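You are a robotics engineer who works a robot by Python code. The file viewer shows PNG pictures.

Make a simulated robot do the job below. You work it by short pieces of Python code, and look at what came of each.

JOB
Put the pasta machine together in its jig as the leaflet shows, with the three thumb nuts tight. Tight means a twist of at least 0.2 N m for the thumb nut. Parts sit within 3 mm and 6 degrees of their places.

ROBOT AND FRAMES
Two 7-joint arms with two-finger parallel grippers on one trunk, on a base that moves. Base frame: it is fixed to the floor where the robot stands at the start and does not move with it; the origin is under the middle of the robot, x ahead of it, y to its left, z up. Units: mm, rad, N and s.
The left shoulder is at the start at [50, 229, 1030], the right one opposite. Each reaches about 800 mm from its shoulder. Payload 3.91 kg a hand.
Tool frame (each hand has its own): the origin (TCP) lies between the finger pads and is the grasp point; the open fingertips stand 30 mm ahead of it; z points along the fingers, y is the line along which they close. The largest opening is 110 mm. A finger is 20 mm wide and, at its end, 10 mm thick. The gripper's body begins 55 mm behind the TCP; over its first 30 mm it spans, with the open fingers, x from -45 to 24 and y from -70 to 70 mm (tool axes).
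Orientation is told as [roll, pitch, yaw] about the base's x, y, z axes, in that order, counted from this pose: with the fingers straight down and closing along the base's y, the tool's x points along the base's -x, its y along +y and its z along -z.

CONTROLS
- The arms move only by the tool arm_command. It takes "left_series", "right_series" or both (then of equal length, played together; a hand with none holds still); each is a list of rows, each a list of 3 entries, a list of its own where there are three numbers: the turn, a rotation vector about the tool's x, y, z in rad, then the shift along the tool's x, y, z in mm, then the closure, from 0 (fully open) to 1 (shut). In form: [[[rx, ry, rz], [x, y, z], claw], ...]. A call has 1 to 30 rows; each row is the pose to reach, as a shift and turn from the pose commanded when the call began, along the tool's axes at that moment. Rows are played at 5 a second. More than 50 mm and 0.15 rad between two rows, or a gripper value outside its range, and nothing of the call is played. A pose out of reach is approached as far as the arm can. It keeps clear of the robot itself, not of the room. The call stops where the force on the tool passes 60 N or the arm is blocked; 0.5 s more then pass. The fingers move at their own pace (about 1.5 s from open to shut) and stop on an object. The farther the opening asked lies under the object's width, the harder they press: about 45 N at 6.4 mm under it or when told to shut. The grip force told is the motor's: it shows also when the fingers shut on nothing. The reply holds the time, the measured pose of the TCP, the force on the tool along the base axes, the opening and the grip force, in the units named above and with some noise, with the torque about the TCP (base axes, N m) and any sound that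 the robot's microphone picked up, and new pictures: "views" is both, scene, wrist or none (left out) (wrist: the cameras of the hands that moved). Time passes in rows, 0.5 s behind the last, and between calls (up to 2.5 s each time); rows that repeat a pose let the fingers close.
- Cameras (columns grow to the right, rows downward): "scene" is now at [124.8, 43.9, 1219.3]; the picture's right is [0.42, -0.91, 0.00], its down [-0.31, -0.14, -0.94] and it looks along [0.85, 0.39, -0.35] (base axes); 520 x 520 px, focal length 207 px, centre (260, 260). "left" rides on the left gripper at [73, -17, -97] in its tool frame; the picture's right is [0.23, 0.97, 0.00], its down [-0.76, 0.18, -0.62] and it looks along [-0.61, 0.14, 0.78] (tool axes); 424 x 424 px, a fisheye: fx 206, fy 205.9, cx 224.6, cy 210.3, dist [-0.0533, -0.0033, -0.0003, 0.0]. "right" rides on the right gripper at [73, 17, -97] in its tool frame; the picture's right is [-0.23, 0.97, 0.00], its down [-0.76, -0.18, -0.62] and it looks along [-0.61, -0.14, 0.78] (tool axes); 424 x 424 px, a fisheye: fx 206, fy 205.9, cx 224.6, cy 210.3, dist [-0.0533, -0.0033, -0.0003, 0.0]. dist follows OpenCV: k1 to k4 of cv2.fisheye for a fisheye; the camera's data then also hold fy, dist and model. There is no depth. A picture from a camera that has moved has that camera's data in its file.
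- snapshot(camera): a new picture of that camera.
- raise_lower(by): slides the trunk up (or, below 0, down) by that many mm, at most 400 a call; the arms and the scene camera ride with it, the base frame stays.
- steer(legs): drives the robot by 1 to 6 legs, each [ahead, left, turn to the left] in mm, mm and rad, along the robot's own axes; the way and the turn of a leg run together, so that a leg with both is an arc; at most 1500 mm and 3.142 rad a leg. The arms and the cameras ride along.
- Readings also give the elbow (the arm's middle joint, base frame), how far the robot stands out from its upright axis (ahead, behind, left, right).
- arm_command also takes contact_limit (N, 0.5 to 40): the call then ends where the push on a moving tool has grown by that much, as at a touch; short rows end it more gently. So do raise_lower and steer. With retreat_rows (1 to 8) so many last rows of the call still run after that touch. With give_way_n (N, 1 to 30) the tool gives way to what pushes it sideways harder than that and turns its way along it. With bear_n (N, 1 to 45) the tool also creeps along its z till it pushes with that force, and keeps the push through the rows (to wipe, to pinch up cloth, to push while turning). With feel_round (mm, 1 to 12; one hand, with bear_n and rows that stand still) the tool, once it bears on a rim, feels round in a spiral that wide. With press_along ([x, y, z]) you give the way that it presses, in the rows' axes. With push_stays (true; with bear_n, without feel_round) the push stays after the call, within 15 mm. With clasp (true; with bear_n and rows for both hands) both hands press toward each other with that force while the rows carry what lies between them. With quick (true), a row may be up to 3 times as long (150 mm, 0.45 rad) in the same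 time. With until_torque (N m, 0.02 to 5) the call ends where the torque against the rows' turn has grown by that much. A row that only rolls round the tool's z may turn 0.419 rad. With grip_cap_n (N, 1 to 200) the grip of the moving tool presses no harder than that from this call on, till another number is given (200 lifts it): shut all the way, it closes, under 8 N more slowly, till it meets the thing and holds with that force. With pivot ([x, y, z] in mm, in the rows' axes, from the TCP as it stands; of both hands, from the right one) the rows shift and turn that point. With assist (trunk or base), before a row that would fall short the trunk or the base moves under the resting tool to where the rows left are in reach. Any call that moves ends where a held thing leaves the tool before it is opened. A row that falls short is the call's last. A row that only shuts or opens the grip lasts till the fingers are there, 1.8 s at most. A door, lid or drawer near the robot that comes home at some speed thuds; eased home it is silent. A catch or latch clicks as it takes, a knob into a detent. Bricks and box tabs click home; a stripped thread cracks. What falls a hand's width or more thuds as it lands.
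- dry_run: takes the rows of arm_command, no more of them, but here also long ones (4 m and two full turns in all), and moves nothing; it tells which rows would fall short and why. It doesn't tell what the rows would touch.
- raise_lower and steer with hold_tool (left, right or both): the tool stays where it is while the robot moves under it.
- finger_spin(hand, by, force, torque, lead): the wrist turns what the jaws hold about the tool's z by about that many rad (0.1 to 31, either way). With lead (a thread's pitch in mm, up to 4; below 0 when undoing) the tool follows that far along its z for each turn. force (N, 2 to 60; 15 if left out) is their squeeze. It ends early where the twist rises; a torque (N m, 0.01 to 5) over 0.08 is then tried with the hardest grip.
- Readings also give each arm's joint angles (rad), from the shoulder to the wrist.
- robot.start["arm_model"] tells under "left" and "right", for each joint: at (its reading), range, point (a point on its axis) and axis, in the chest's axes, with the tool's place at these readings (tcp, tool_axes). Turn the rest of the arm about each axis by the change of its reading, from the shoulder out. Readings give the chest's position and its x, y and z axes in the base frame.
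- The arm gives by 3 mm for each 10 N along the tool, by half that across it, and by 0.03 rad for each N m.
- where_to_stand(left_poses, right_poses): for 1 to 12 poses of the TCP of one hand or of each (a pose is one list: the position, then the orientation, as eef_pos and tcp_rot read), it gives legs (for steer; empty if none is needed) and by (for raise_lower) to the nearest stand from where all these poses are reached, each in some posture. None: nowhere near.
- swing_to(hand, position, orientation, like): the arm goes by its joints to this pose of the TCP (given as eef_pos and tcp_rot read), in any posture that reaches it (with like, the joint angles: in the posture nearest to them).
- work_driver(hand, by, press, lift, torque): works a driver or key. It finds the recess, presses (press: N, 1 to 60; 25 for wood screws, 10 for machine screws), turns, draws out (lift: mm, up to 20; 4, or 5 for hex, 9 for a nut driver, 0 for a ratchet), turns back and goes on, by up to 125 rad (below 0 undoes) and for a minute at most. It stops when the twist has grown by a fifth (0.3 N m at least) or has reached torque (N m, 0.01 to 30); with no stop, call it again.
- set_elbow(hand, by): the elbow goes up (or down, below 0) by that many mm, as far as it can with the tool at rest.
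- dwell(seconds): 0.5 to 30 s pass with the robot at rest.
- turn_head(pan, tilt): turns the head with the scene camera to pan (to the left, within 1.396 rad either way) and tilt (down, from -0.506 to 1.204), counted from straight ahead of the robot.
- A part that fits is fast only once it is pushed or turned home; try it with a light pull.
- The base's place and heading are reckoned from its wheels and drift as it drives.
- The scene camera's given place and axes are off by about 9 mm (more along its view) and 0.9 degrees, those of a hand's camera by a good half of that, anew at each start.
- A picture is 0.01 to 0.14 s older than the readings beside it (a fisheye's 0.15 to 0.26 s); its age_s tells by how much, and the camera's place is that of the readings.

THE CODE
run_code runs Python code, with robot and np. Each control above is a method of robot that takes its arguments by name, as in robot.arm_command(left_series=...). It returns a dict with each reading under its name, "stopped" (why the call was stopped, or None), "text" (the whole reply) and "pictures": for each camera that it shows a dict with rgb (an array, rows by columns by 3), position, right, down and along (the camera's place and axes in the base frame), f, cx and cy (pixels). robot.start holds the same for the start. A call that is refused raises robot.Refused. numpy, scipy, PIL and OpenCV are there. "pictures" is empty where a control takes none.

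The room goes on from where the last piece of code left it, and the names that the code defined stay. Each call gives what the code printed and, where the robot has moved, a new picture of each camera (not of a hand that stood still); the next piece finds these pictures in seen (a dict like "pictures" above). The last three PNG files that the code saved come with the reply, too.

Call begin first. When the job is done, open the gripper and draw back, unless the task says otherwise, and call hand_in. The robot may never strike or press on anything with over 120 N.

Request:
begin()

```text
The code runs in /workdir/runs/start0.
clock: 0.0
left_eef_pos: [315.3, 349.1, 1062.8]
left_tcp_rot: [0.0, 0.0, -0.001]
left_contact_force: [0.2, 0.0, 0.8]
left_torque: [0.0, -0.03, 0.0]
left_grip_width: 110.1
left_gripper_force: 0.0
left_joint angles: [0.066, 2.105, 0.394, 1.983, 2.251, -1.726, 0.559]
left_elbow: [59.8, 491.8, 1195.8]
right_eef_pos: [288.8, -15.4, 1043.9]
right_tcp_rot: [0.0, 0.001, -0.002]
right_contact_force: [0.9, 0.5, -0.3]
right_torque: [0.01, -0.01, 0.01]
right_grip_width: 109.9
right_gripper_force: 0.0
right_joint angles: [1.976, 0.297, -1.258, 1.929, -1.042, 1.808, -1.382]
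right_elbow: [326.2, -301.7, 1156.2]
trunk travel left (down, up): [-250.0, 253.0]
robot x, y, heading: [-2.9, -5.5, -0.001]
stands out: [391.0, 295.0, 566.0, 361.0]
chest position: [-0.1, 0.4, 1029.2]
chest axes: [[1.0, 0.0, 0.0], [0.0, 1.0, 0.0], [0.0, 0.0, 1.0]]
head pan, tilt: [0.431, 0.353]
at 0 s; pictures: scene, right, left
```

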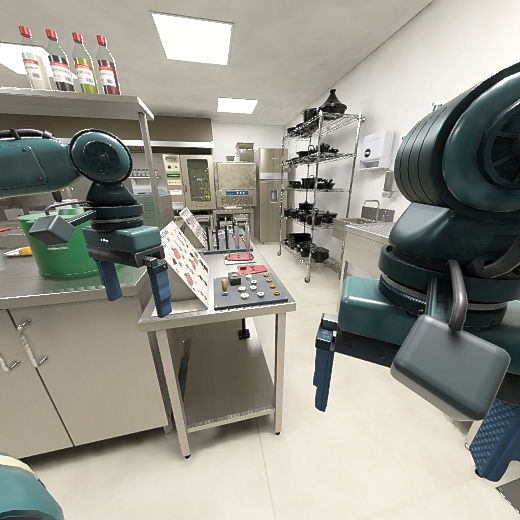

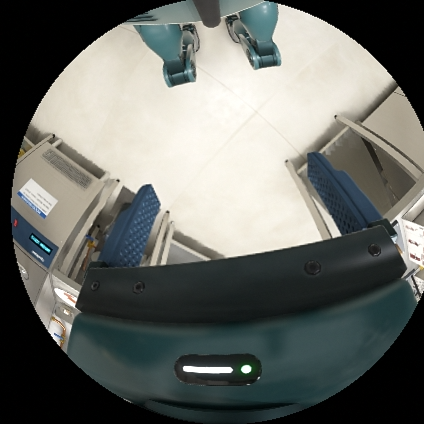

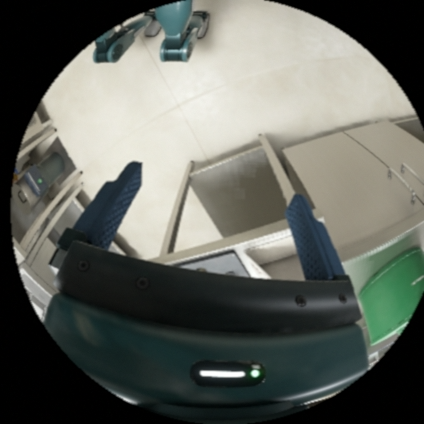

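```python
import numpy as np, cv2, json
from PIL import Image
s=robot.start
for k,v in s.items():
    if k not in('pictures','text'): print(k,v)
for c,p in s['pictures'].items():
    print(c,{k:(v if k!='rgb' else v.shape) for k,v in p.items()})
im=Image.fromarray(s['pictures']['scene']['rgb'])
im.crop((130,190,320,350)).resize((1140,960),Image.LANCZOS).save('a.png')
```

```text
stopped None
clock 0.0
left_eef_pos [315.3, 349.1, 1062.8]
left_tcp_rot [0.0, 0.0, -0.001]
left_contact_force [0.2, 0.0, 0.8]
left_torque [0.0, -0.03, 0.0]
left_grip_width 110.1
left_gripper_force 0.0
left_joint angles [0.066, 2.105, 0.394, 1.983, 2.251, -1.726, 0.559]
left_elbow [59.8, 491.8, 1195.8]
right_eef_pos [288.8, -15.4, 1043.9]
right_tcp_rot [0.0, 0.001, -0.002]
right_contact_force [0.9, 0.5, -0.3]
right_torque [0.01, -0.01, 0.01]
right_grip_width 109.9
right_gripper_force 0.0
right_joint angles [1.976, 0.297, -1.258, 1.929, -1.042, 1.808, -1.382]
right_elbow [326.2, -301.7, 1156.2]
trunk travel left (down, up) [-250.0, 253.0]
robot x, y, heading [-2.9, -5.5, -0.001]
stands out [391.0, 295.0, 566.0, 361.0]
chest position [-0.1, 0.4, 1029.2]
chest axes [[1.0, 0.0, 0.0], [0.0, 1.0, 0.0], [0.0, 0.0, 1.0]]
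head pan, tilt [0.431, 0.353]
arm_model {'left': {'at': [0.06615, 2.10522, 0.39392, 1.98339, 2.252, -1.72543, 0.55903], 'range': [[-1.15192, 2.96706], [-0.40143, 2.56563], [-2.56563, 2.56563], [0.03491, 2.51327], [-2.86234, 2.86234], [-2.00713, 2.00713], [-3.00197, 3.00197]], 'point': [[50.0, 164.6, 0.0], [50.0, 229.0, 0.0], [46.9, 309.0, 47.3], [57.6, 491.9, 165.3], [144.6, 455.8, 192.6], [315.4, 348.8, 224.0], [315.4, 348.8, 169.0]], 'axis': [[0.0, -1.0, 0.0], [0.9978, 0.0, 0.0661], [0.0337, -0.8606, -0.5082], [0.4356, 0.4703, -0.7676], [-0.8375, 0.5242, -0.1541], [-0.5305, -0.8477, 0.0001], [0.0, 0.0001, 1.0]], 'slides': [False, False, False, False, False, False, False], 'tcp': [315.4, 348.8, 34.0], 'tool_axes': [[-1.0, 0.0001, 0.0], [0.0001, 1.0, -0.0001], [0.0, -0.0001, -1.0]]}, 'right': {'at': [1.97589, 0.29723, -1.25856, 1.92824, -1.04249, 1.80834, -1.38248], 'range': [[-1.15192, 2.96706], [-0.40143, 2.56563], [-2.56563, 2.56563], [0.03491, 2.51327], [-2.86234, 2.86234], [-2.00713, 2.00713], [-3.00197, 3.00197]], 'point': [[50.0, -164.6, 0.0], [50.0, -229.0, 0.0], [131.7, -256.2, 35.0], [325.1, -301.6, 124.6], [325.2, -209.0, 157.1], [288.2, -14.3, 205.1], [288.3, -14.2, 150.1]], 'axis': [[0.0, -1.0, 0.0], [0.3941, 0.0, -0.9191], [0.8788, -0.2929, 0.3768], [-0.4577, -0.2938, 0.8392], [-0.181, 0.9549, 0.2356], [-0.9825, -0.1861, -0.0004], [0.0004, 0.0003, -1.0]], 'slides': [False, False, False, False, False, False, False], 'tcp': [288.3, -14.2, 15.1], 'tool_axes': [[-1.0, 0.0011, -0.0004], [0.0011, 1.0, 0.0003], [0.0004, 0.0003, -1.0]]}}
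scene {'position': array([ 124.8,   43.9, 1219.3]), 'right': array([ 0.4175, -0.9087,  0.    ]), 'down': array([-0.314 , -0.1443, -0.9384]), 'along': array([ 0.8527,  0.3918, -0.3455]), 'f': 206.6, 'cx': 260.0, 'cy': 260.0, 'age_s': 0.035, 'rgb': (520, 520, 3)}
right {'position': array([ 215.6,    2.7, 1142.9]), 'right': array([0.2285, 0.9736, 0.0018]), 'down': array([ 0.7609, -0.1798,  0.6235]), 'along': array([ 0.6073, -0.141 , -0.7818]), 'f': 206.0, 'cx': 224.6, 'cy': 210.3, 'fy': 205.9, 'dist': array([-0.0533, -0.0033, -0.0003,  0.    ]), 'model': 'fisheye', 'age_s': 0.224, 'rgb': (424, 424, 3)}
left {'position': array([ 241.7,  330.9, 1160.7]), 'right': array([-2.275e-01,  9.738e-01,  3.000e-04]), 'down': array([0.7612, 0.1777, 0.6237]), 'along': array([ 0.6072,  0.1421, -0.7817]), 'f': 206.0, 'cx': 224.6, 'cy': 210.3, 'fy': 205.9, 'dist': array([-0.0533, -0.0033, -0.0003,  0.    ]), 'model': 'fisheye', 'age_s': 0.213, 'rgb': (424, 424, 3)}
at 0 s; pictures: a.png
```

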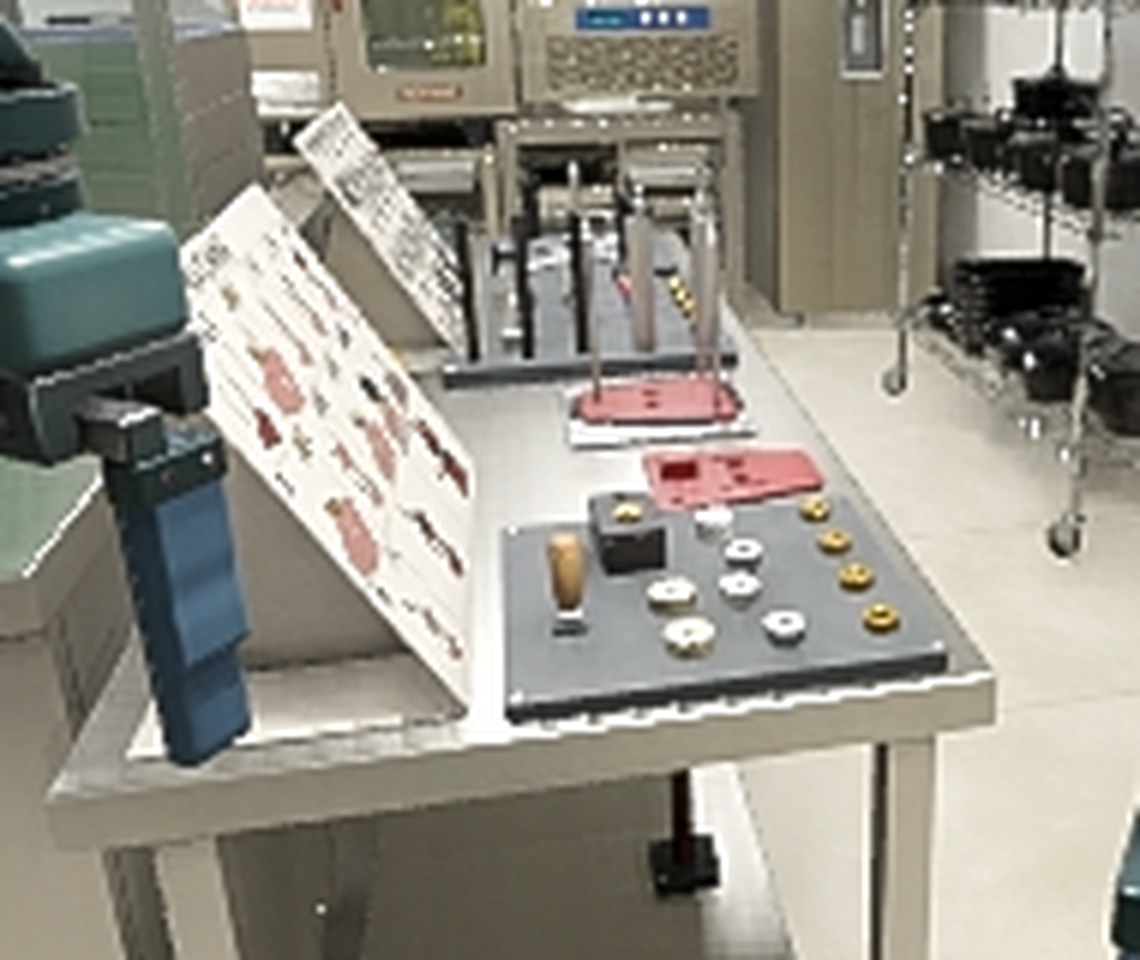

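```python
def ray(p,u,v):
    if p.get('model')=='fisheye':
        K=np.array([[p['f'],0,p['cx']],[0,p['fy'],p['cy']],[0,0,1.]])
        xd=(u-p['cx'])/p['f']; yd=(v-p['cy'])/p['fy']
        td=np.hypot(xd,yd); th=td; k=p['dist']
        for _ in range(20):
            th=td/(1+k[0]*th**2+k[1]*th**4+k[2]*th**6+k[3]*th**8)
        s_=np.sin(th)/td if td>1e-9 else 1
        d=np.array([xd*s_,yd*s_,np.cos(th)])
    else:
        d=np.array([(u-p['cx'])/p['f'],(v-p['cy'])/p['f'],1.])
    w=d[0]*np.array(p['right'])+d[1]*np.array(p['down'])+d[2]*np.array(p['along'])
    return w/np.linalg.norm(w)
def onz(p,u,v,z):
    r=ray(p,u,v); o=np.array(p['position']); return o+r*(z-o[2])/r[2]
def proj(p,X):
    X=np.asarray(X,float)-np.array(p['position'])
    x=X@np.array(p['right']);y=X@np.array(p['down']);z=X@np.array(p['along'])
    if p.get('model')=='fisheye':
        r=np.hypot(x,y); th=np.arctan2(r,z); k=p['dist']
        td=th*(1+k[0]*th**2+k[1]*th**4+k[2]*th**6+k[3]*th**8)
        s_=td/np.maximum(r,1e-9)
        return np.stack([p['cx']+p['f']*x*s_,p['cy']+p['fy']*y*s_],-1)
    return np.stack([p['cx']+p['f']*x/z,p['cy']+p['f']*y/z],-1)
p=s['pictures']['scene']
print(onz(p,186,458,0),onz(p,277,435,0),onz(p,245,338,0))
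for z in (700,750,800,850,900):
    print(z,onz(p,138,324,z),onz(p,296,302,z),onz(p,250,240,z))
r=robot.turn_head(pan=-0.5,tilt=0.5)
Image.fromarray(r['pictures']['scene']['rgb']).save('a.png')
r=robot.turn_head(pan=0.1,tilt=0.5)
Image.fromarray(r['pictures']['scene']['rgb']).save('b.png')
print(r['text'])
```

```text
[518.77873435 611.00702204   0.        ] [788.86905966 252.18205127   0.        ] [1351.16588548  746.60046387    0.        ]
700 [540.18666264 765.22681018 700.        ] [959.15249601 241.5653884  700.        ] [1884.40897786  961.03866119  700.        ]
750 [500.19179815 695.77497019 750.        ] [878.81815209 222.53348118 750.        ] [1714.98773986  872.73337896  750.        ]
800 [460.19693365 626.32313019 800.        ] [798.48380816 203.50157396 800.        ] [1545.56650186  784.42809674  800.        ]
850 [420.20206916 556.8712902  850.        ] [718.14946424 184.46966674 850.        ] [1376.14526386  696.12281451  850.        ]
900 [380.20720466 487.4194502  900.        ] [637.81512031 165.43775952 900.        ] [1206.72402586  607.81753229  900.        ]
clock: 3.0
left_eef_pos: [315.3, 349.1, 1062.8]
left_tcp_rot: [0.0, 0.0, -0.001]
left_contact_force: [0.4, 0.8, 0.8]
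left_torque: [0.01, 0.01, 0.0]
left_grip_width: 110.1
left_gripper_force: 0.0
left_joint angles: [0.066, 2.105, 0.394, 1.983, 2.251, -1.726, 0.559]
left_elbow: [59.8, 491.8, 1195.8]
right_eef_pos: [288.8, -15.4, 1043.9]
right_tcp_rot: [0.0, 0.001, -0.002]
right_contact_force: [-0.8, -0.3, -0.2]
right_torque: [-0.03, -0.01, 0.03]
right_grip_width: 109.9
right_gripper_force: 0.0
right_joint angles: [1.976, 0.297, -1.258, 1.929, -1.042, 1.808, -1.382]
right_elbow: [326.2, -301.7, 1156.2]
trunk travel left (down, up): [-250.0, 253.0]
robot x, y, heading: [-2.9, -5.5, -0.001]
stands out: [391.0, 295.0, 566.0, 361.0]
chest position: [-0.1, 0.4, 1029.2]
chest axes: [[1.0, 0.0, 0.0], [0.0, 1.0, 0.0], [0.0, 0.0, 1.0]]
head pan, tilt: [0.098, 0.499]
at 3 s; pictures: scene, a.png, b.png
```

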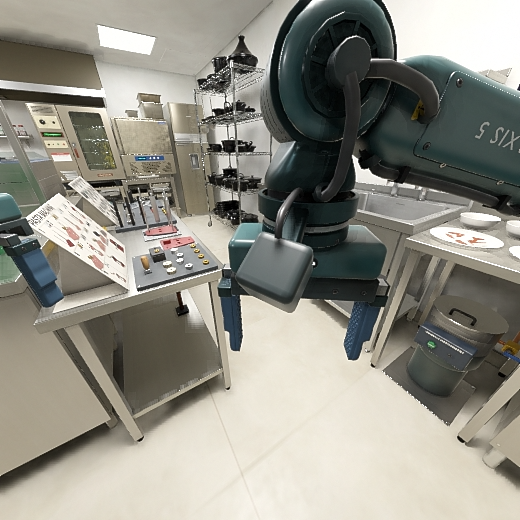

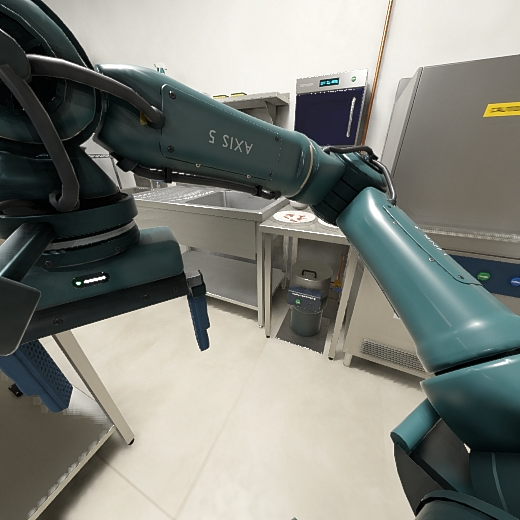

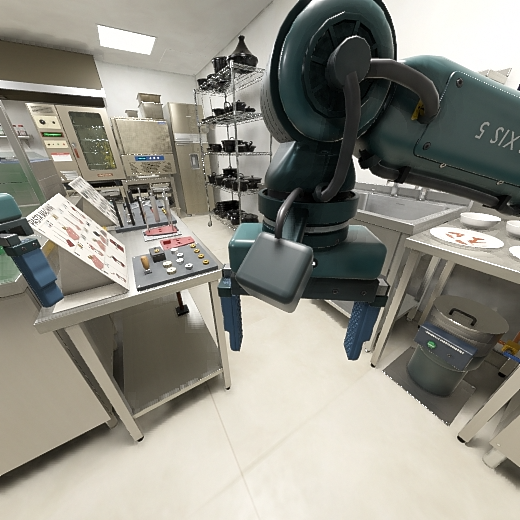

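```python
p=seen['scene']
for n,(u,v) in dict(legL=(139,441),legR=(228,389),t2=(373,365),t2b=(462,441),shelf=(211,225),shelf2=(235,245)).items(): print(n,onz(p,u,v,0).round())
for z in (760,780,800):
  print(z)
  for n,(u,v) in dict(cL=(35,324),cR=(226,267),jig=(162,233),far=(174,208),tray=(175,268)).items(): print(' ',n,onz(p,u,v,z).round())
im=Image.fromarray(p['rgb'])
im.crop((10,160,250,340)).resize((1200,900),Image.LANCZOS).save('a.png')
```

```text
legL [516. 616.   0.]
legR [789. 257.   0.]
t2 [1023. -617.    0.]
t2b [ 664. -885.    0.]
shelf [3527. 1214.    0.]
shelf2 [2731.  619.    0.]
760
  cL [497. 693. 760.]
  cR [866. 227. 760.]
  jig [1216.  698.  760.]
  far [1771.  892.  760.]
  tray [837. 438. 760.]
780
  cL [481. 663. 780.]
  cR [833. 217. 780.]
  jig [1167.  667.  780.]
  far [1698.  852.  780.]
  tray [805. 418. 780.]
800
  cL [464. 632. 800.]
  cR [799. 207. 800.]
  jig [1118.  636.  800.]
  far [1624.  813.  800.]
  tray [773. 399. 800.]
at 3 s; pictures: a.png
```

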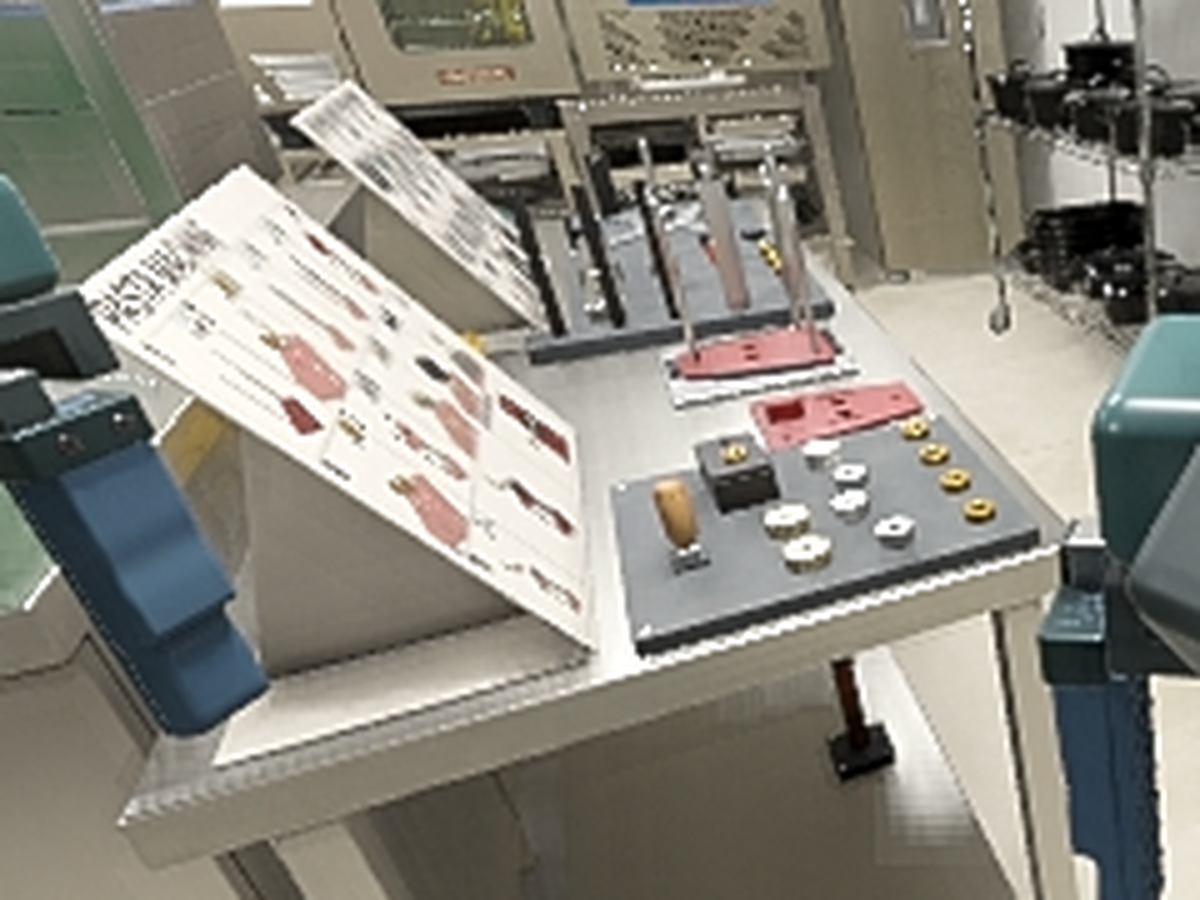

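```python
p=s['pictures']['right']
for uv in [(180,85),(265,68),(190,50),(232,25)]: print(onz(p,*uv,0).round(), onz(p,*uv,100).round())
r=robot.turn_head(pan=1.39,tilt=0.8)
Image.fromarray(r['pictures']['scene']['rgb']).save('a.png'); pl=r['pictures']['scene']
r=robot.turn_head(pan=-1.39,tilt=0.8)
Image.fromarray(r['pictures']['scene']['rgb']).save('b.png'); pr=r['pictures']['scene']
r=robot.turn_head(pan=0,tilt=1.2)
```

```text
[ 206. -240.    0.] [ 207. -219.  100.]
[211. 226.   0.] [212. 207. 100.]
[  14. -134.    0.] [  31. -122.  100.]
[-90. 116.   0.] [-63. 106. 100.]
at 10 s; pictures: scene, a.png, b.png
```

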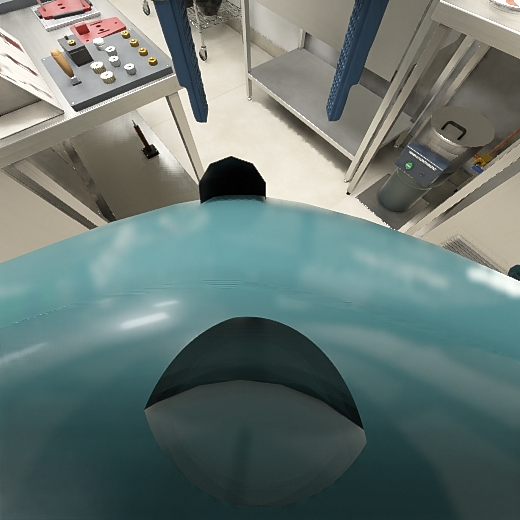

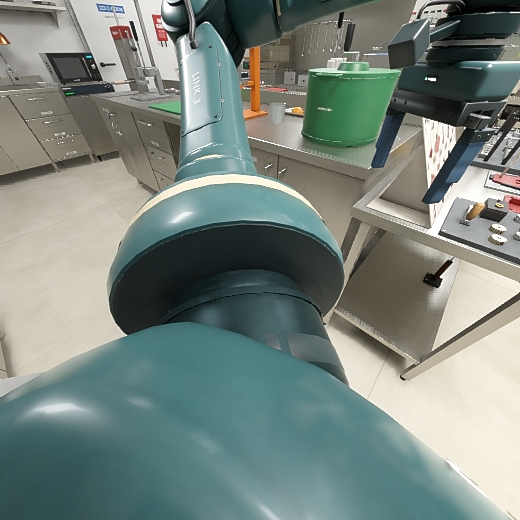

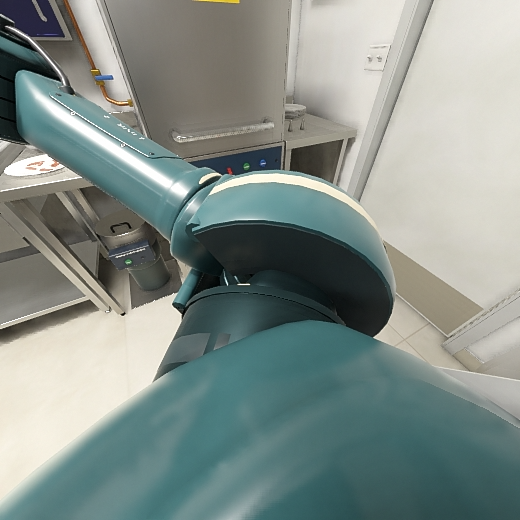

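```python
U=np.array([0.8,0.6,0]);N=np.array([-0.6,0.8,0])
for uv in [(398,297),(447,340),(442,350),(470,372),(128,312),(185,290)]:
    X=onz(pr,*uv,0);print(uv,X.round(),round(X@U),round(X@N))
for uv in [(8,375),(2,335),(0,183),(92,160),(130,175),(160,197),(403,379),(330,323)]:
    X=onz(pl,*uv,0);print(uv,X.round(),round(X@U),round(X@N))
```

```text
(398, 297) [ -729. -1037.     0.] -1205 -393
(447, 340) [-925. -774.    0.] -1204 -64
(442, 350) [-872. -707.    0.] -1122 -42
(470, 372) [-968. -611.    0.] -1141 92
(128, 312) [ 996. -606.    0.] 433 -1082
(185, 290) [ 712. -832.    0.] 70 -1093
(8, 375) [-1173.   635.     0.] -558 1212
(2, 335) [-1347.   883.     0.] -548 1515
(0, 183) [-2692.  3115.     0.] -285 4108
(92, 160) [-1850.  3730.     0.] 758 4094
(130, 175) [-1157.  3070.     0.] 916 3150
(160, 197) [-679. 2394.   -0.] 893 2322
(403, 379) [815. 251.   0.] 803 -288
(330, 323) [576. 607.   0.] 825 140
at 10 s; pictures: none, as the robot has not moved
```

```python
r=robot.turn_head(pan=-0.6,tilt=0.55)
r=robot.steer(legs=[[0,0,2.216],[-680,-150,0]])
print(r['text'])
r=robot.turn_head(pan=-1.3,tilt=0.6)
```

```text
clock: 19.8
left_eef_pos: [-379.9, 277.0, 1064.9]
left_tcp_rot: [0.001, 0.0, 1.674]
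left_contact_force: [-0.8, 0.4, 0.7]
left_torque: [-0.02, -0.01, -0.03]
left_grip_width: 110.1
left_gripper_force: 0.1
left_joint angles: [0.066, 2.105, 0.394, 1.983, 2.251, -1.726, 0.559]
left_elbow: [-497.2, 5.2, 1195.0]
right_eef_pos: [-14.9, 288.7, 1044.6]
right_tcp_rot: [0.0, 0.001, 1.672]
right_contact_force: [-0.8, -0.6, 0.3]
right_torque: [0.0, 0.0, 0.0]
right_grip_width: 109.9
right_gripper_force: 0.1
right_joint angles: [1.976, 0.297, -1.258, 1.929, -1.042, 1.808, -1.382]
right_elbow: [265.2, 353.4, 1155.3]
trunk travel left (down, up): [-250.0, 253.0]
robot x, y, heading: [-1.0, -3.2, 1.674]
stands out: [391.0, 295.0, 566.0, 361.0]
chest position: [-0.1, 0.4, 1029.2]
chest axes: [[-0.1028, 0.9947, 0.0], [-0.9947, -0.1028, 0.0], [0.0, 0.0, 1.0]]
head pan, tilt: [-0.602, 0.552]
stops so far: 1
stopped in leg 1: the robot was blocked (the scanner: something stands in an arm's way); the commanded pose is now the measured one
at 21 s; pictures: scene, right, left
```

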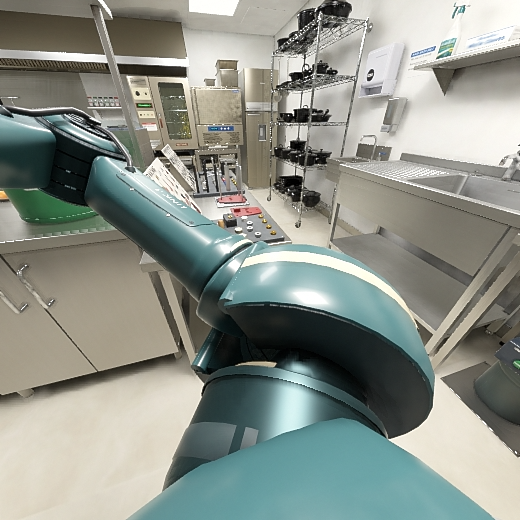

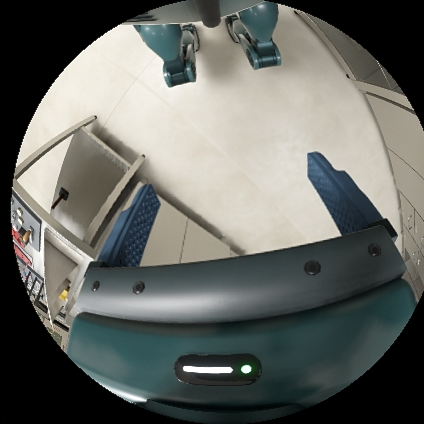

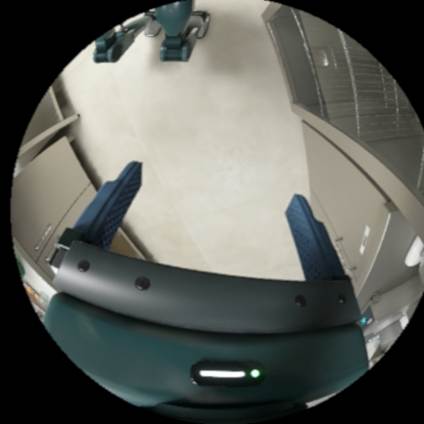

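```python
r=robot.turn_head(pan=1.39,tilt=0.3)
pl=r['pictures']['scene']
p=seen['left']
for uv in [(293,102),(302,120),(310,195),(265,15)]:
    X=onz(p,*uv,0);print(uv,X.round(),round(X@U),round(X@N))
```

```text
(293, 102) [-769.  206.    0.] -491 626
(302, 120) [-868.  285.    0.] -524 749
(310, 195) [-1200.   745.     0.] -512 1316
(265, 15) [-424. -264.    0.] -497 43
at 24 s; pictures: scene
```

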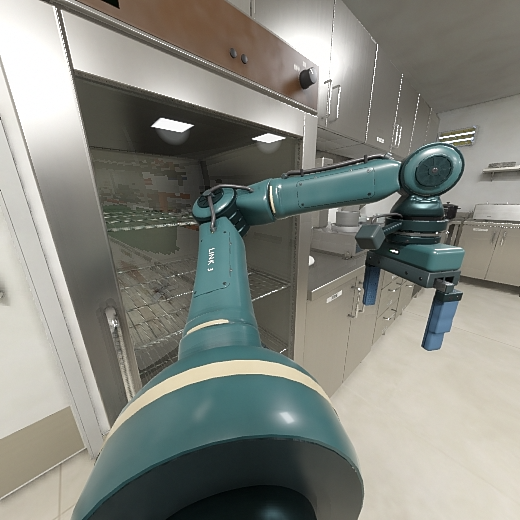

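```python
def base(r): return np.array(r['robot x, y, heading'])
def goto(r,x,y,h):
    b=base(r); d=np.array([x-b[0],y-b[1]]); c,s_=np.cos(b[2]),np.sin(b[2])
    legs=[[float(d@[c,s_]),float(d@[-s_,c]),0]]
    if abs(h-b[2])>0.003: legs.append([0,0,float(h-b[2])])
    return robot.steer(legs=legs)
def brief(r):
    print({k:r[k] for k in ('clock','robot x, y, heading','stopped')})
r=robot.turn_head(pan=-1.0,tilt=0.6)
r=goto(r,340,-120,2.216);brief(r)
if not r['stopped']:
    X=200*U-680*N
    r=goto(r,X[0],X[1],2.216);brief(r)
r=robot.turn_head(pan=-1.39,tilt=0.6)
```

```text
{'clock': 31.8, 'robot x, y, heading': [335.1, -111.1, 2.209], 'stopped': None}
{'clock': 34.5, 'robot x, y, heading': [572.7, -424.2, 2.224], 'stopped': None}
at 36 s; pictures: scene, right, left
```

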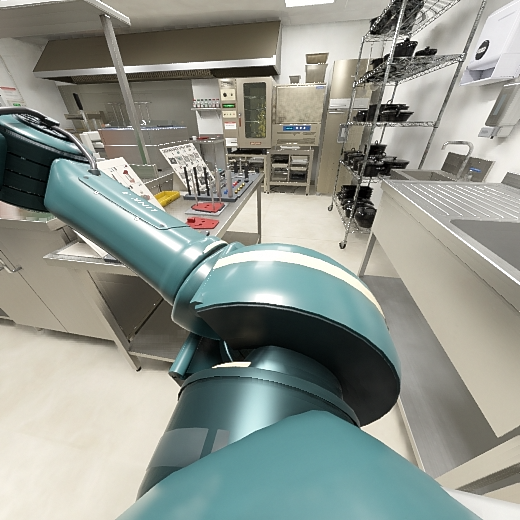

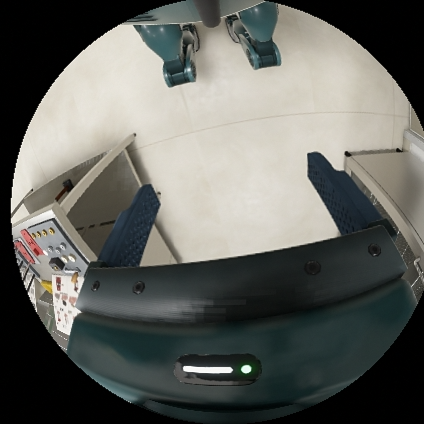

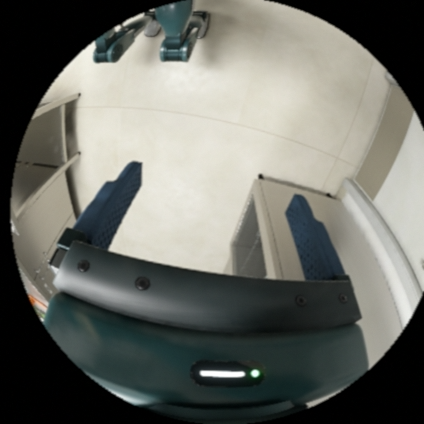

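```python
p=seen['right']
for uv in [(133,135)]:
    X=onz(p,*uv,0);print(uv,X.round(),round(X@U),round(X@N))
p=seen['scene']
for uv in [(137,369),(259,243),(342,247),(360,276),(420,470)]:
    X=onz(p,*uv,0);print(uv,X.round(),round(X@U),round(X@N))
r=robot.turn_head(pan=-0.3,tilt=0.6)
X=1000*U-690*N
r=goto(r,X[0],X[1],2.216);brief(r)
r=robot.turn_head(pan=0,tilt=0.6)
```

```text
(133, 135) [819. 269.   0.] 817 -276
(137, 369) [520. 617.   0.] 786 182
(259, 243) [2024. 1229.    0.] 2357 -231
(342, 247) [2654.  532.    0.] 2443 -1167
(360, 276) [2301.  151.    0.] 1931 -1260
(420, 470) [1252. -613.    0.] 634 -1242
{'clock': 45.4, 'robot x, y, heading': [1206.4, 50.2, 2.226], 'stopped': None}
at 47 s; pictures: scene, right, left
```

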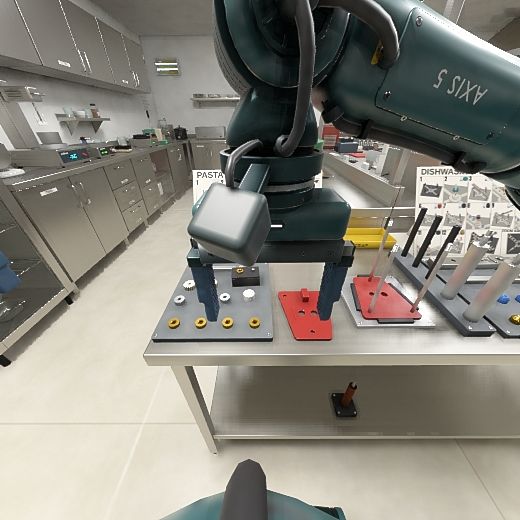

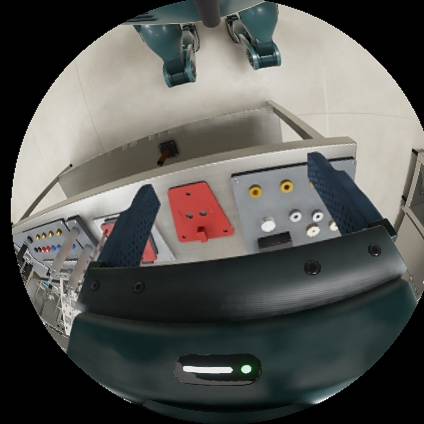

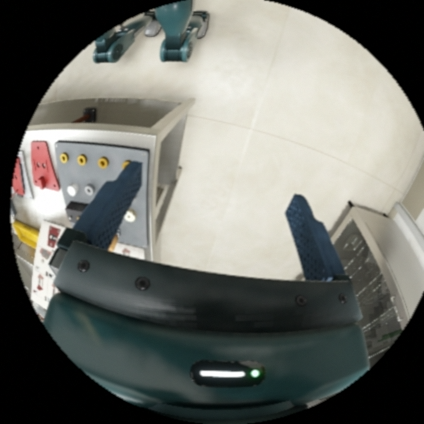

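```python
from scipy.spatial.transform import Rotation as Ro
H0=2.226; O=np.array([1206.4,50.2,0]); RW=Ro.from_euler('z',H0).as_matrix()
R0=np.diag([-1.,1,-1])
def toW(X): return RW.T@(np.asarray(X,float)-O)
def toB(X): return RW@np.asarray(X,float)+O
def picW(p):
    q=dict(p); q['position']=toW(p['position'])
    for k in('right','down','along'): q[k]=RW.T@np.array(p[k])
    return q
def ori(yaw=0,pitch=0,roll=0): return Ro.from_euler('xyz',[roll,pitch,yaw]).as_matrix()@R0
def eul(R): return Ro.from_matrix(R@R0.T).as_euler('xyz')
ST={'r':r,'grip':{'left':0.,'right':0.}}
def upd(r): ST['r']=r; return r
def pose(h,r=None):
    r=r or ST['r']
    return toW(r[h+'_eef_pos']), RW.T@Ro.from_euler('xyz',r[h+'_tcp_rot']).as_matrix()@R0
def force(h,r=None):
    r=r or ST['r']; return RW.T@np.array(r[h+'_contact_force'])
def torque(h,r=None):
    r=r or ST['r']; return RW.T@np.array(r[h+'_torque'])
def show(h,r=None):
    r=r or ST['r']; p,R=pose(h,r)
    print(h,'p',p.round(1),'rpy',eul(R).round(3),'F',force(h,r).round(1),'T',torque(h,r).round(2),'w',r[h+'_grip_width'],'gf',r[h+'_gripper_force'],'stop',r['stopped'],'t',r['clock'])
    extra=[l for l in r['text'].split('\n') if not any(l.startswith(k) for k in('clock','left_','right_','trunk','robot x','stands','chest','head','stops so'))]
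    if extra: print('   ',extra)
def mkrows(h,p,R,g,step=40,rstep=0.12,start=None):
    p0,Rc=start or pose(h)
    d=Rc.T@(np.asarray(p,float)-p0); rv=Ro.from_matrix(Rc.T@R).as_rotvec()
    n=max(1,int(np.ceil(max(np.linalg.norm(d)/step,np.linalg.norm(rv)/rstep))))
    return [[(rv*i/n).tolist(),(d*i/n).tolist(),float(g)] for i in range(1,n+1)]
def w2c(w): return float(np.clip(1-w/110.,0,1))
def move(h,p=None,R=None,w=None,step=40,rstep=0.12,hold=0,quiet=False,**kw):
    p0,Rc=pose(h)
    if p is None:p=p0
    if R is None:R=Rc
    if w is not None: ST['grip'][h]=w2c(w)
    while True:
        rows=mkrows(h,p,R,ST['grip'][h],step,rstep)
        more=len(rows)+hold>30
        rows=rows[:29] if more else rows+[rows[-1]]*hold
        r=upd(robot.arm_command(**{h+'_series':rows},**kw))
        if not more or r['stopped'] or len(rows)<29: break
    if not quiet: show(h)
    return r
def dry(h,p,R):
    rows=mkrows(h,p,R,ST['grip'][h],step=150,rstep=0.4)
    return robot.dry_run(**{h+'_series':rows})
def snap(c):
    r=robot.snapshot(camera=c); return picW(r['pictures'][c])
def crop(p,box,sc,name='a.png'):
    im=Image.fromarray(p['rgb'] if isinstance(p,dict) else p).crop(box)
    im.resize((int(im.width*sc),int(im.height*sc)),Image.BICUBIC).save(name)
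show('right');show('left')
move('right',[270,-330,1060])
upd(robot.turn_head(pan=0.0,tilt=0.45))
p=snap('scene');crop(p,(160,130,360,330),5)
```

```text
right p [ 289.8  -15.3 1045.8] rpy [-0.001  0.    -0.004] F [-1.2 -0.3 -0.7] T [-0.    0.03 -0.03] w 109.9 gf 0.0 stop None t 46.6
left p [ 318.5  346.6 1063.9] rpy [ 0.001 -0.001 -0.002] F [-1.2 -0.3 -0.2] T [-0.03 -0.01  0.05] w 110.1 gf 0.1 stop None t 46.6
right p [ 268.9 -329.6 1060.8] rpy [ 0.004  0.    -0.003] F [-0.5  0.3 -0.7] T [-0.    0.03 -0.01] w 109.9 gf 0.1 stop None t 48.7
    ["right joints allow a turn about the tool's z of: [5.236, -0.698]"]
at 50 s; pictures: scene, right, a.png
```

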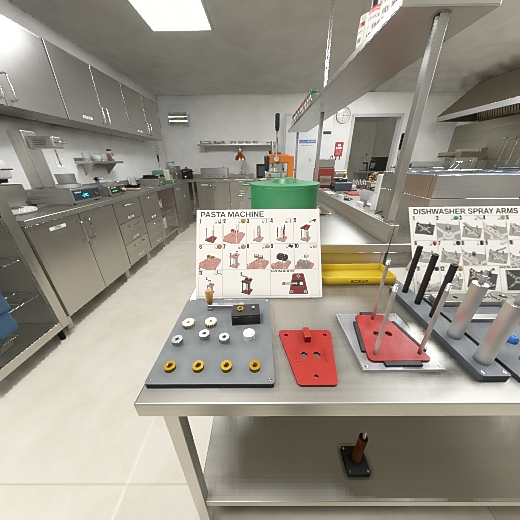

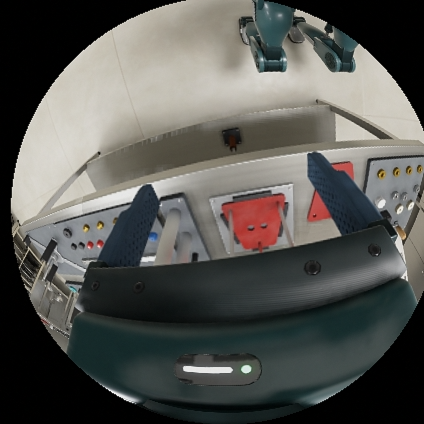

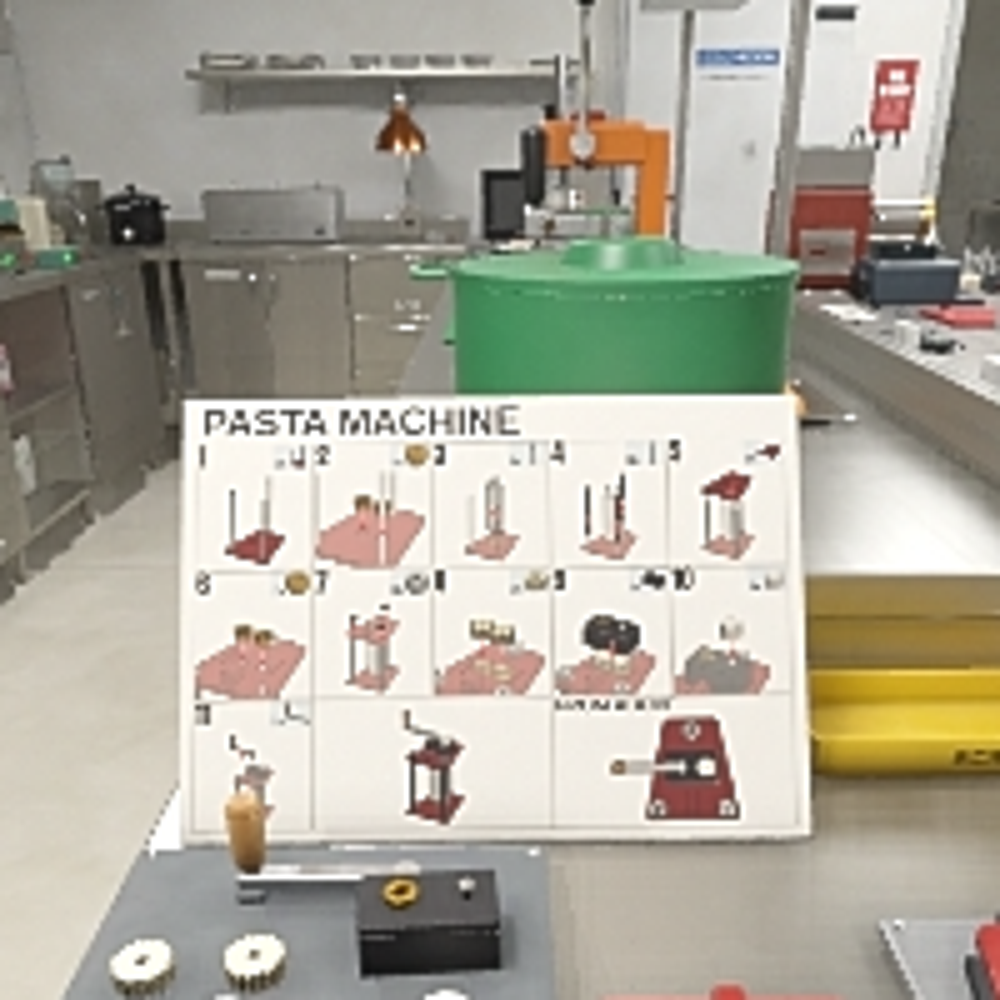

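```python
def tri(obs):
    A=np.zeros((3,3));b=np.zeros(3)
    for p,u,v in obs:
        d=ray(p,u,v);M=np.eye(3)-np.outer(d,d);A+=M;b+=M@p['position']
    X=np.linalg.solve(A,b)
    return X,[float(np.linalg.norm(proj(p,X)-[u,v]).round(1)) for p,u,v in obs]
S1=p; R1=picW(seen['right']); L1=snap('left')
crop(S1,(120,280,520,430),3,'a.png');crop(R1,(124,124,424,274),4,'b.png');crop(L1,(0,90,220,330),4,'c.png')
for z in (780,800,820):
    print(z,[onz(S1,u,v,z).round() for u,v in [(135,404),(192,298),(322,297),(146,388)]])
```

```text
780 [array([376., 243., 780.]), array([722., 233., 780.]), array([ 727., -220.,  780.]), array([408., 237., 780.])]
800 [array([365., 232., 800.]), array([695., 222., 800.]), array([ 699., -210.,  800.]), array([395., 226., 800.])]
820 [array([354., 220., 820.]), array([668., 211., 820.]), array([ 672., -200.,  820.]), array([382., 215., 820.])]
at 50 s; pictures: a.png, b.png, c.png
```

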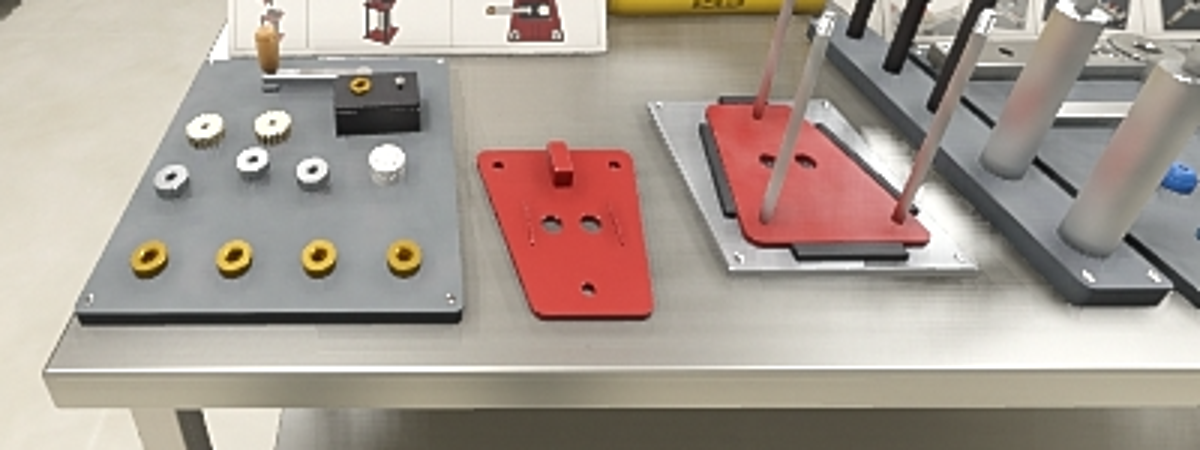

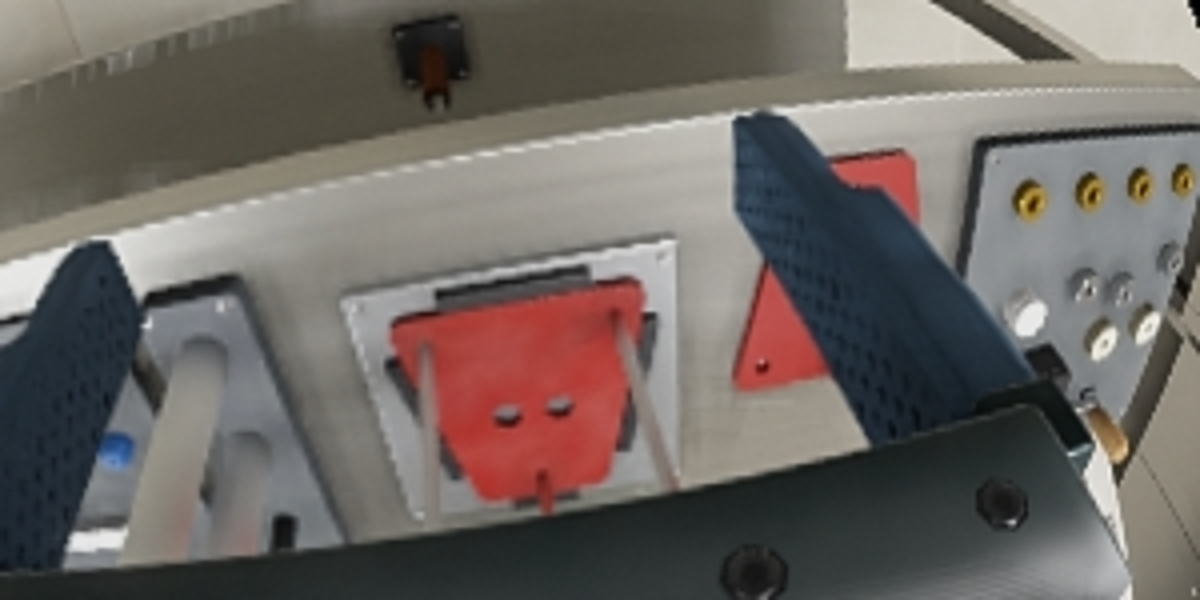

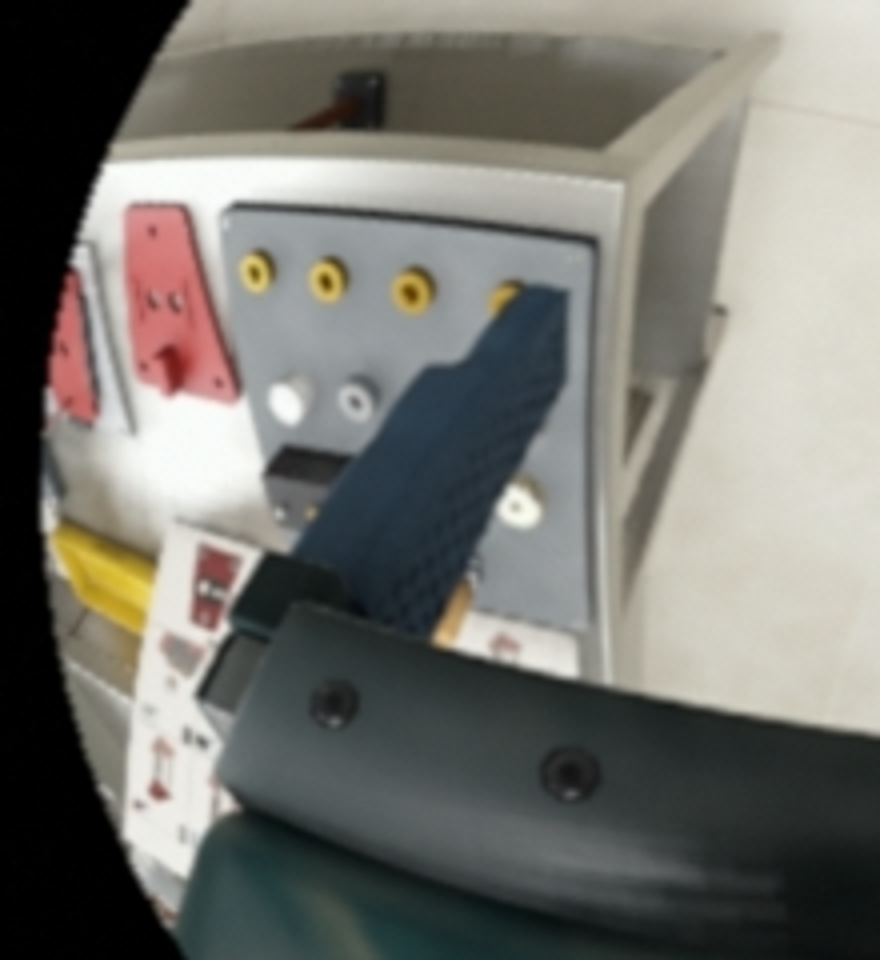

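```python
def a_(x,y): return (S1,120+x/3-.5,280+y/3-.5)
def b_(x,y): return (R1,124+x/4-.5,124+y/4-.5)
def c_(x,y): return (L1,x/4-.5,90+y/4-.5)
for n,o in dict(bush=[a_(404,256),b_(1030,200),c_(255,272)],corner=[a_(45,372),c_(625,180)],jigc=[a_(729,268),b_(676,240)],jigc2=[a_(977,268),b_(342,297)],
   hole=[a_(614,164),b_(762,366),c_(143,366)],leaf=[a_(606,50),c_(177,520)],h1=[a_(768,160),b_(560,405)],h2=[a_(806,160),b_(508,415)],rod1=[a_(768,219),b_(618,316)],rod2=[a_(900,219),b_(426,345)],rollA=[a_(1090,240),b_(195,360)]).items():
    X,e=tri(o);print(n,X.round(1),e)
def onx(p,u,v,x):
    r=ray(p,u,v); o=np.array(p['position']); return o+r*(x-o[0])/r[0]
print(onx(S1,120+828/3,280+14/3,470),onx(S1,120+1087/3,280+5/3,560))
for x in (800,850,880): print(onx(S1,197,209,x),onx(S1,319,209,x))
```

```text
bush [429.8   6.6 828.9] [2.8, 0.8, 2.7]
corner [370.  230.8 804. ] [4.0, 3.0]
jigc [ 431.6 -222.9  806.1] [0.1, 0.1]
jigc2 [ 429.1 -399.8  806.6] [0.6, 0.5]
hole [ 527.6 -170.3  812.6] [1.9, 0.9, 1.5]
leaf [ 693.5 -205.2  810.3] [0.7, 0.7]
h1 [ 525.9 -297.3  813.2] [0.3, 0.3]
h2 [ 524.  -327.9  815.4] [0.3, 0.2]
rod1 [ 459.5 -260.7  823.4] [0.3, 0.3]
rod2 [ 460.6 -362.2  819.2] [0.5, 0.5]
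rollA [ 441.3 -486.6  819.9] [0.7, 0.5]
[ 470.         -264.0187237   994.80742878] [ 560.         -541.57611929  945.28931927]
[ 800.          198.05317247 1069.86291653] [ 800.         -192.40319075 1069.61049429]
[ 850.          213.01870762 1059.31821615] [ 850.         -206.73416055 1059.04685431]
[ 880.          221.99802871 1052.99139592] [ 880.         -215.33274242 1052.70867032]
at 50 s; pictures: none, as the robot has not moved
```

```python
move('right',[400,-200,1110],ori(pitch=-0.3))
move('right',[690,-120,1070],ori(pitch=-0.6))
LA=snap('right')
move('right',[690,80,1070],ori(pitch=-0.6))
LB=snap('right')
crop(LA['rgb'][::-1,::-1],(0,130,424,424),2.5,'a.png');crop(LB['rgb'][::-1,::-1],(0,130,424,424),2.5,'b.png')
```

```text
right p [ 401.3 -201.5 1109.3] rpy [ 0.002 -0.303 -0.001] F [ 0.2 -0.1  0.4] T [-0.01  0.01  0.  ] w 109.9 gf 0.1 stop None t 51.3
    ["right joints allow a turn about the tool's z of: [5.411, -0.873]"]
right p [ 688.2 -118.6 1069. ] rpy [-0.    -0.593  0.002] F [ 0.   0.7 -0.4] T [-0.01  0.01  0.03] w 109.9 gf 0.1 stop None t 53.3
    ["right joints allow a turn about the tool's z of: [5.585, -0.349]"]
right p [ 685.8    6.7 1067.9] rpy [-0.002 -0.605  0.003] F [ 0.9 -0.1  0.8] T [-0.01 -0.   -0.01] w 109.9 gf 0.0 stop None t 54.9
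    ['right hand out of reach, approached as far as the arm can: row 4 (row 4: joint 2, 4 at its end (1 is at the shoulder); short by 33.0 mm and 0.0 rad)', "right joints allow a turn about the tool's z of: [5.585, -0.349]"]
at 55 s; pictures: scene, right, a.png, b.png
```

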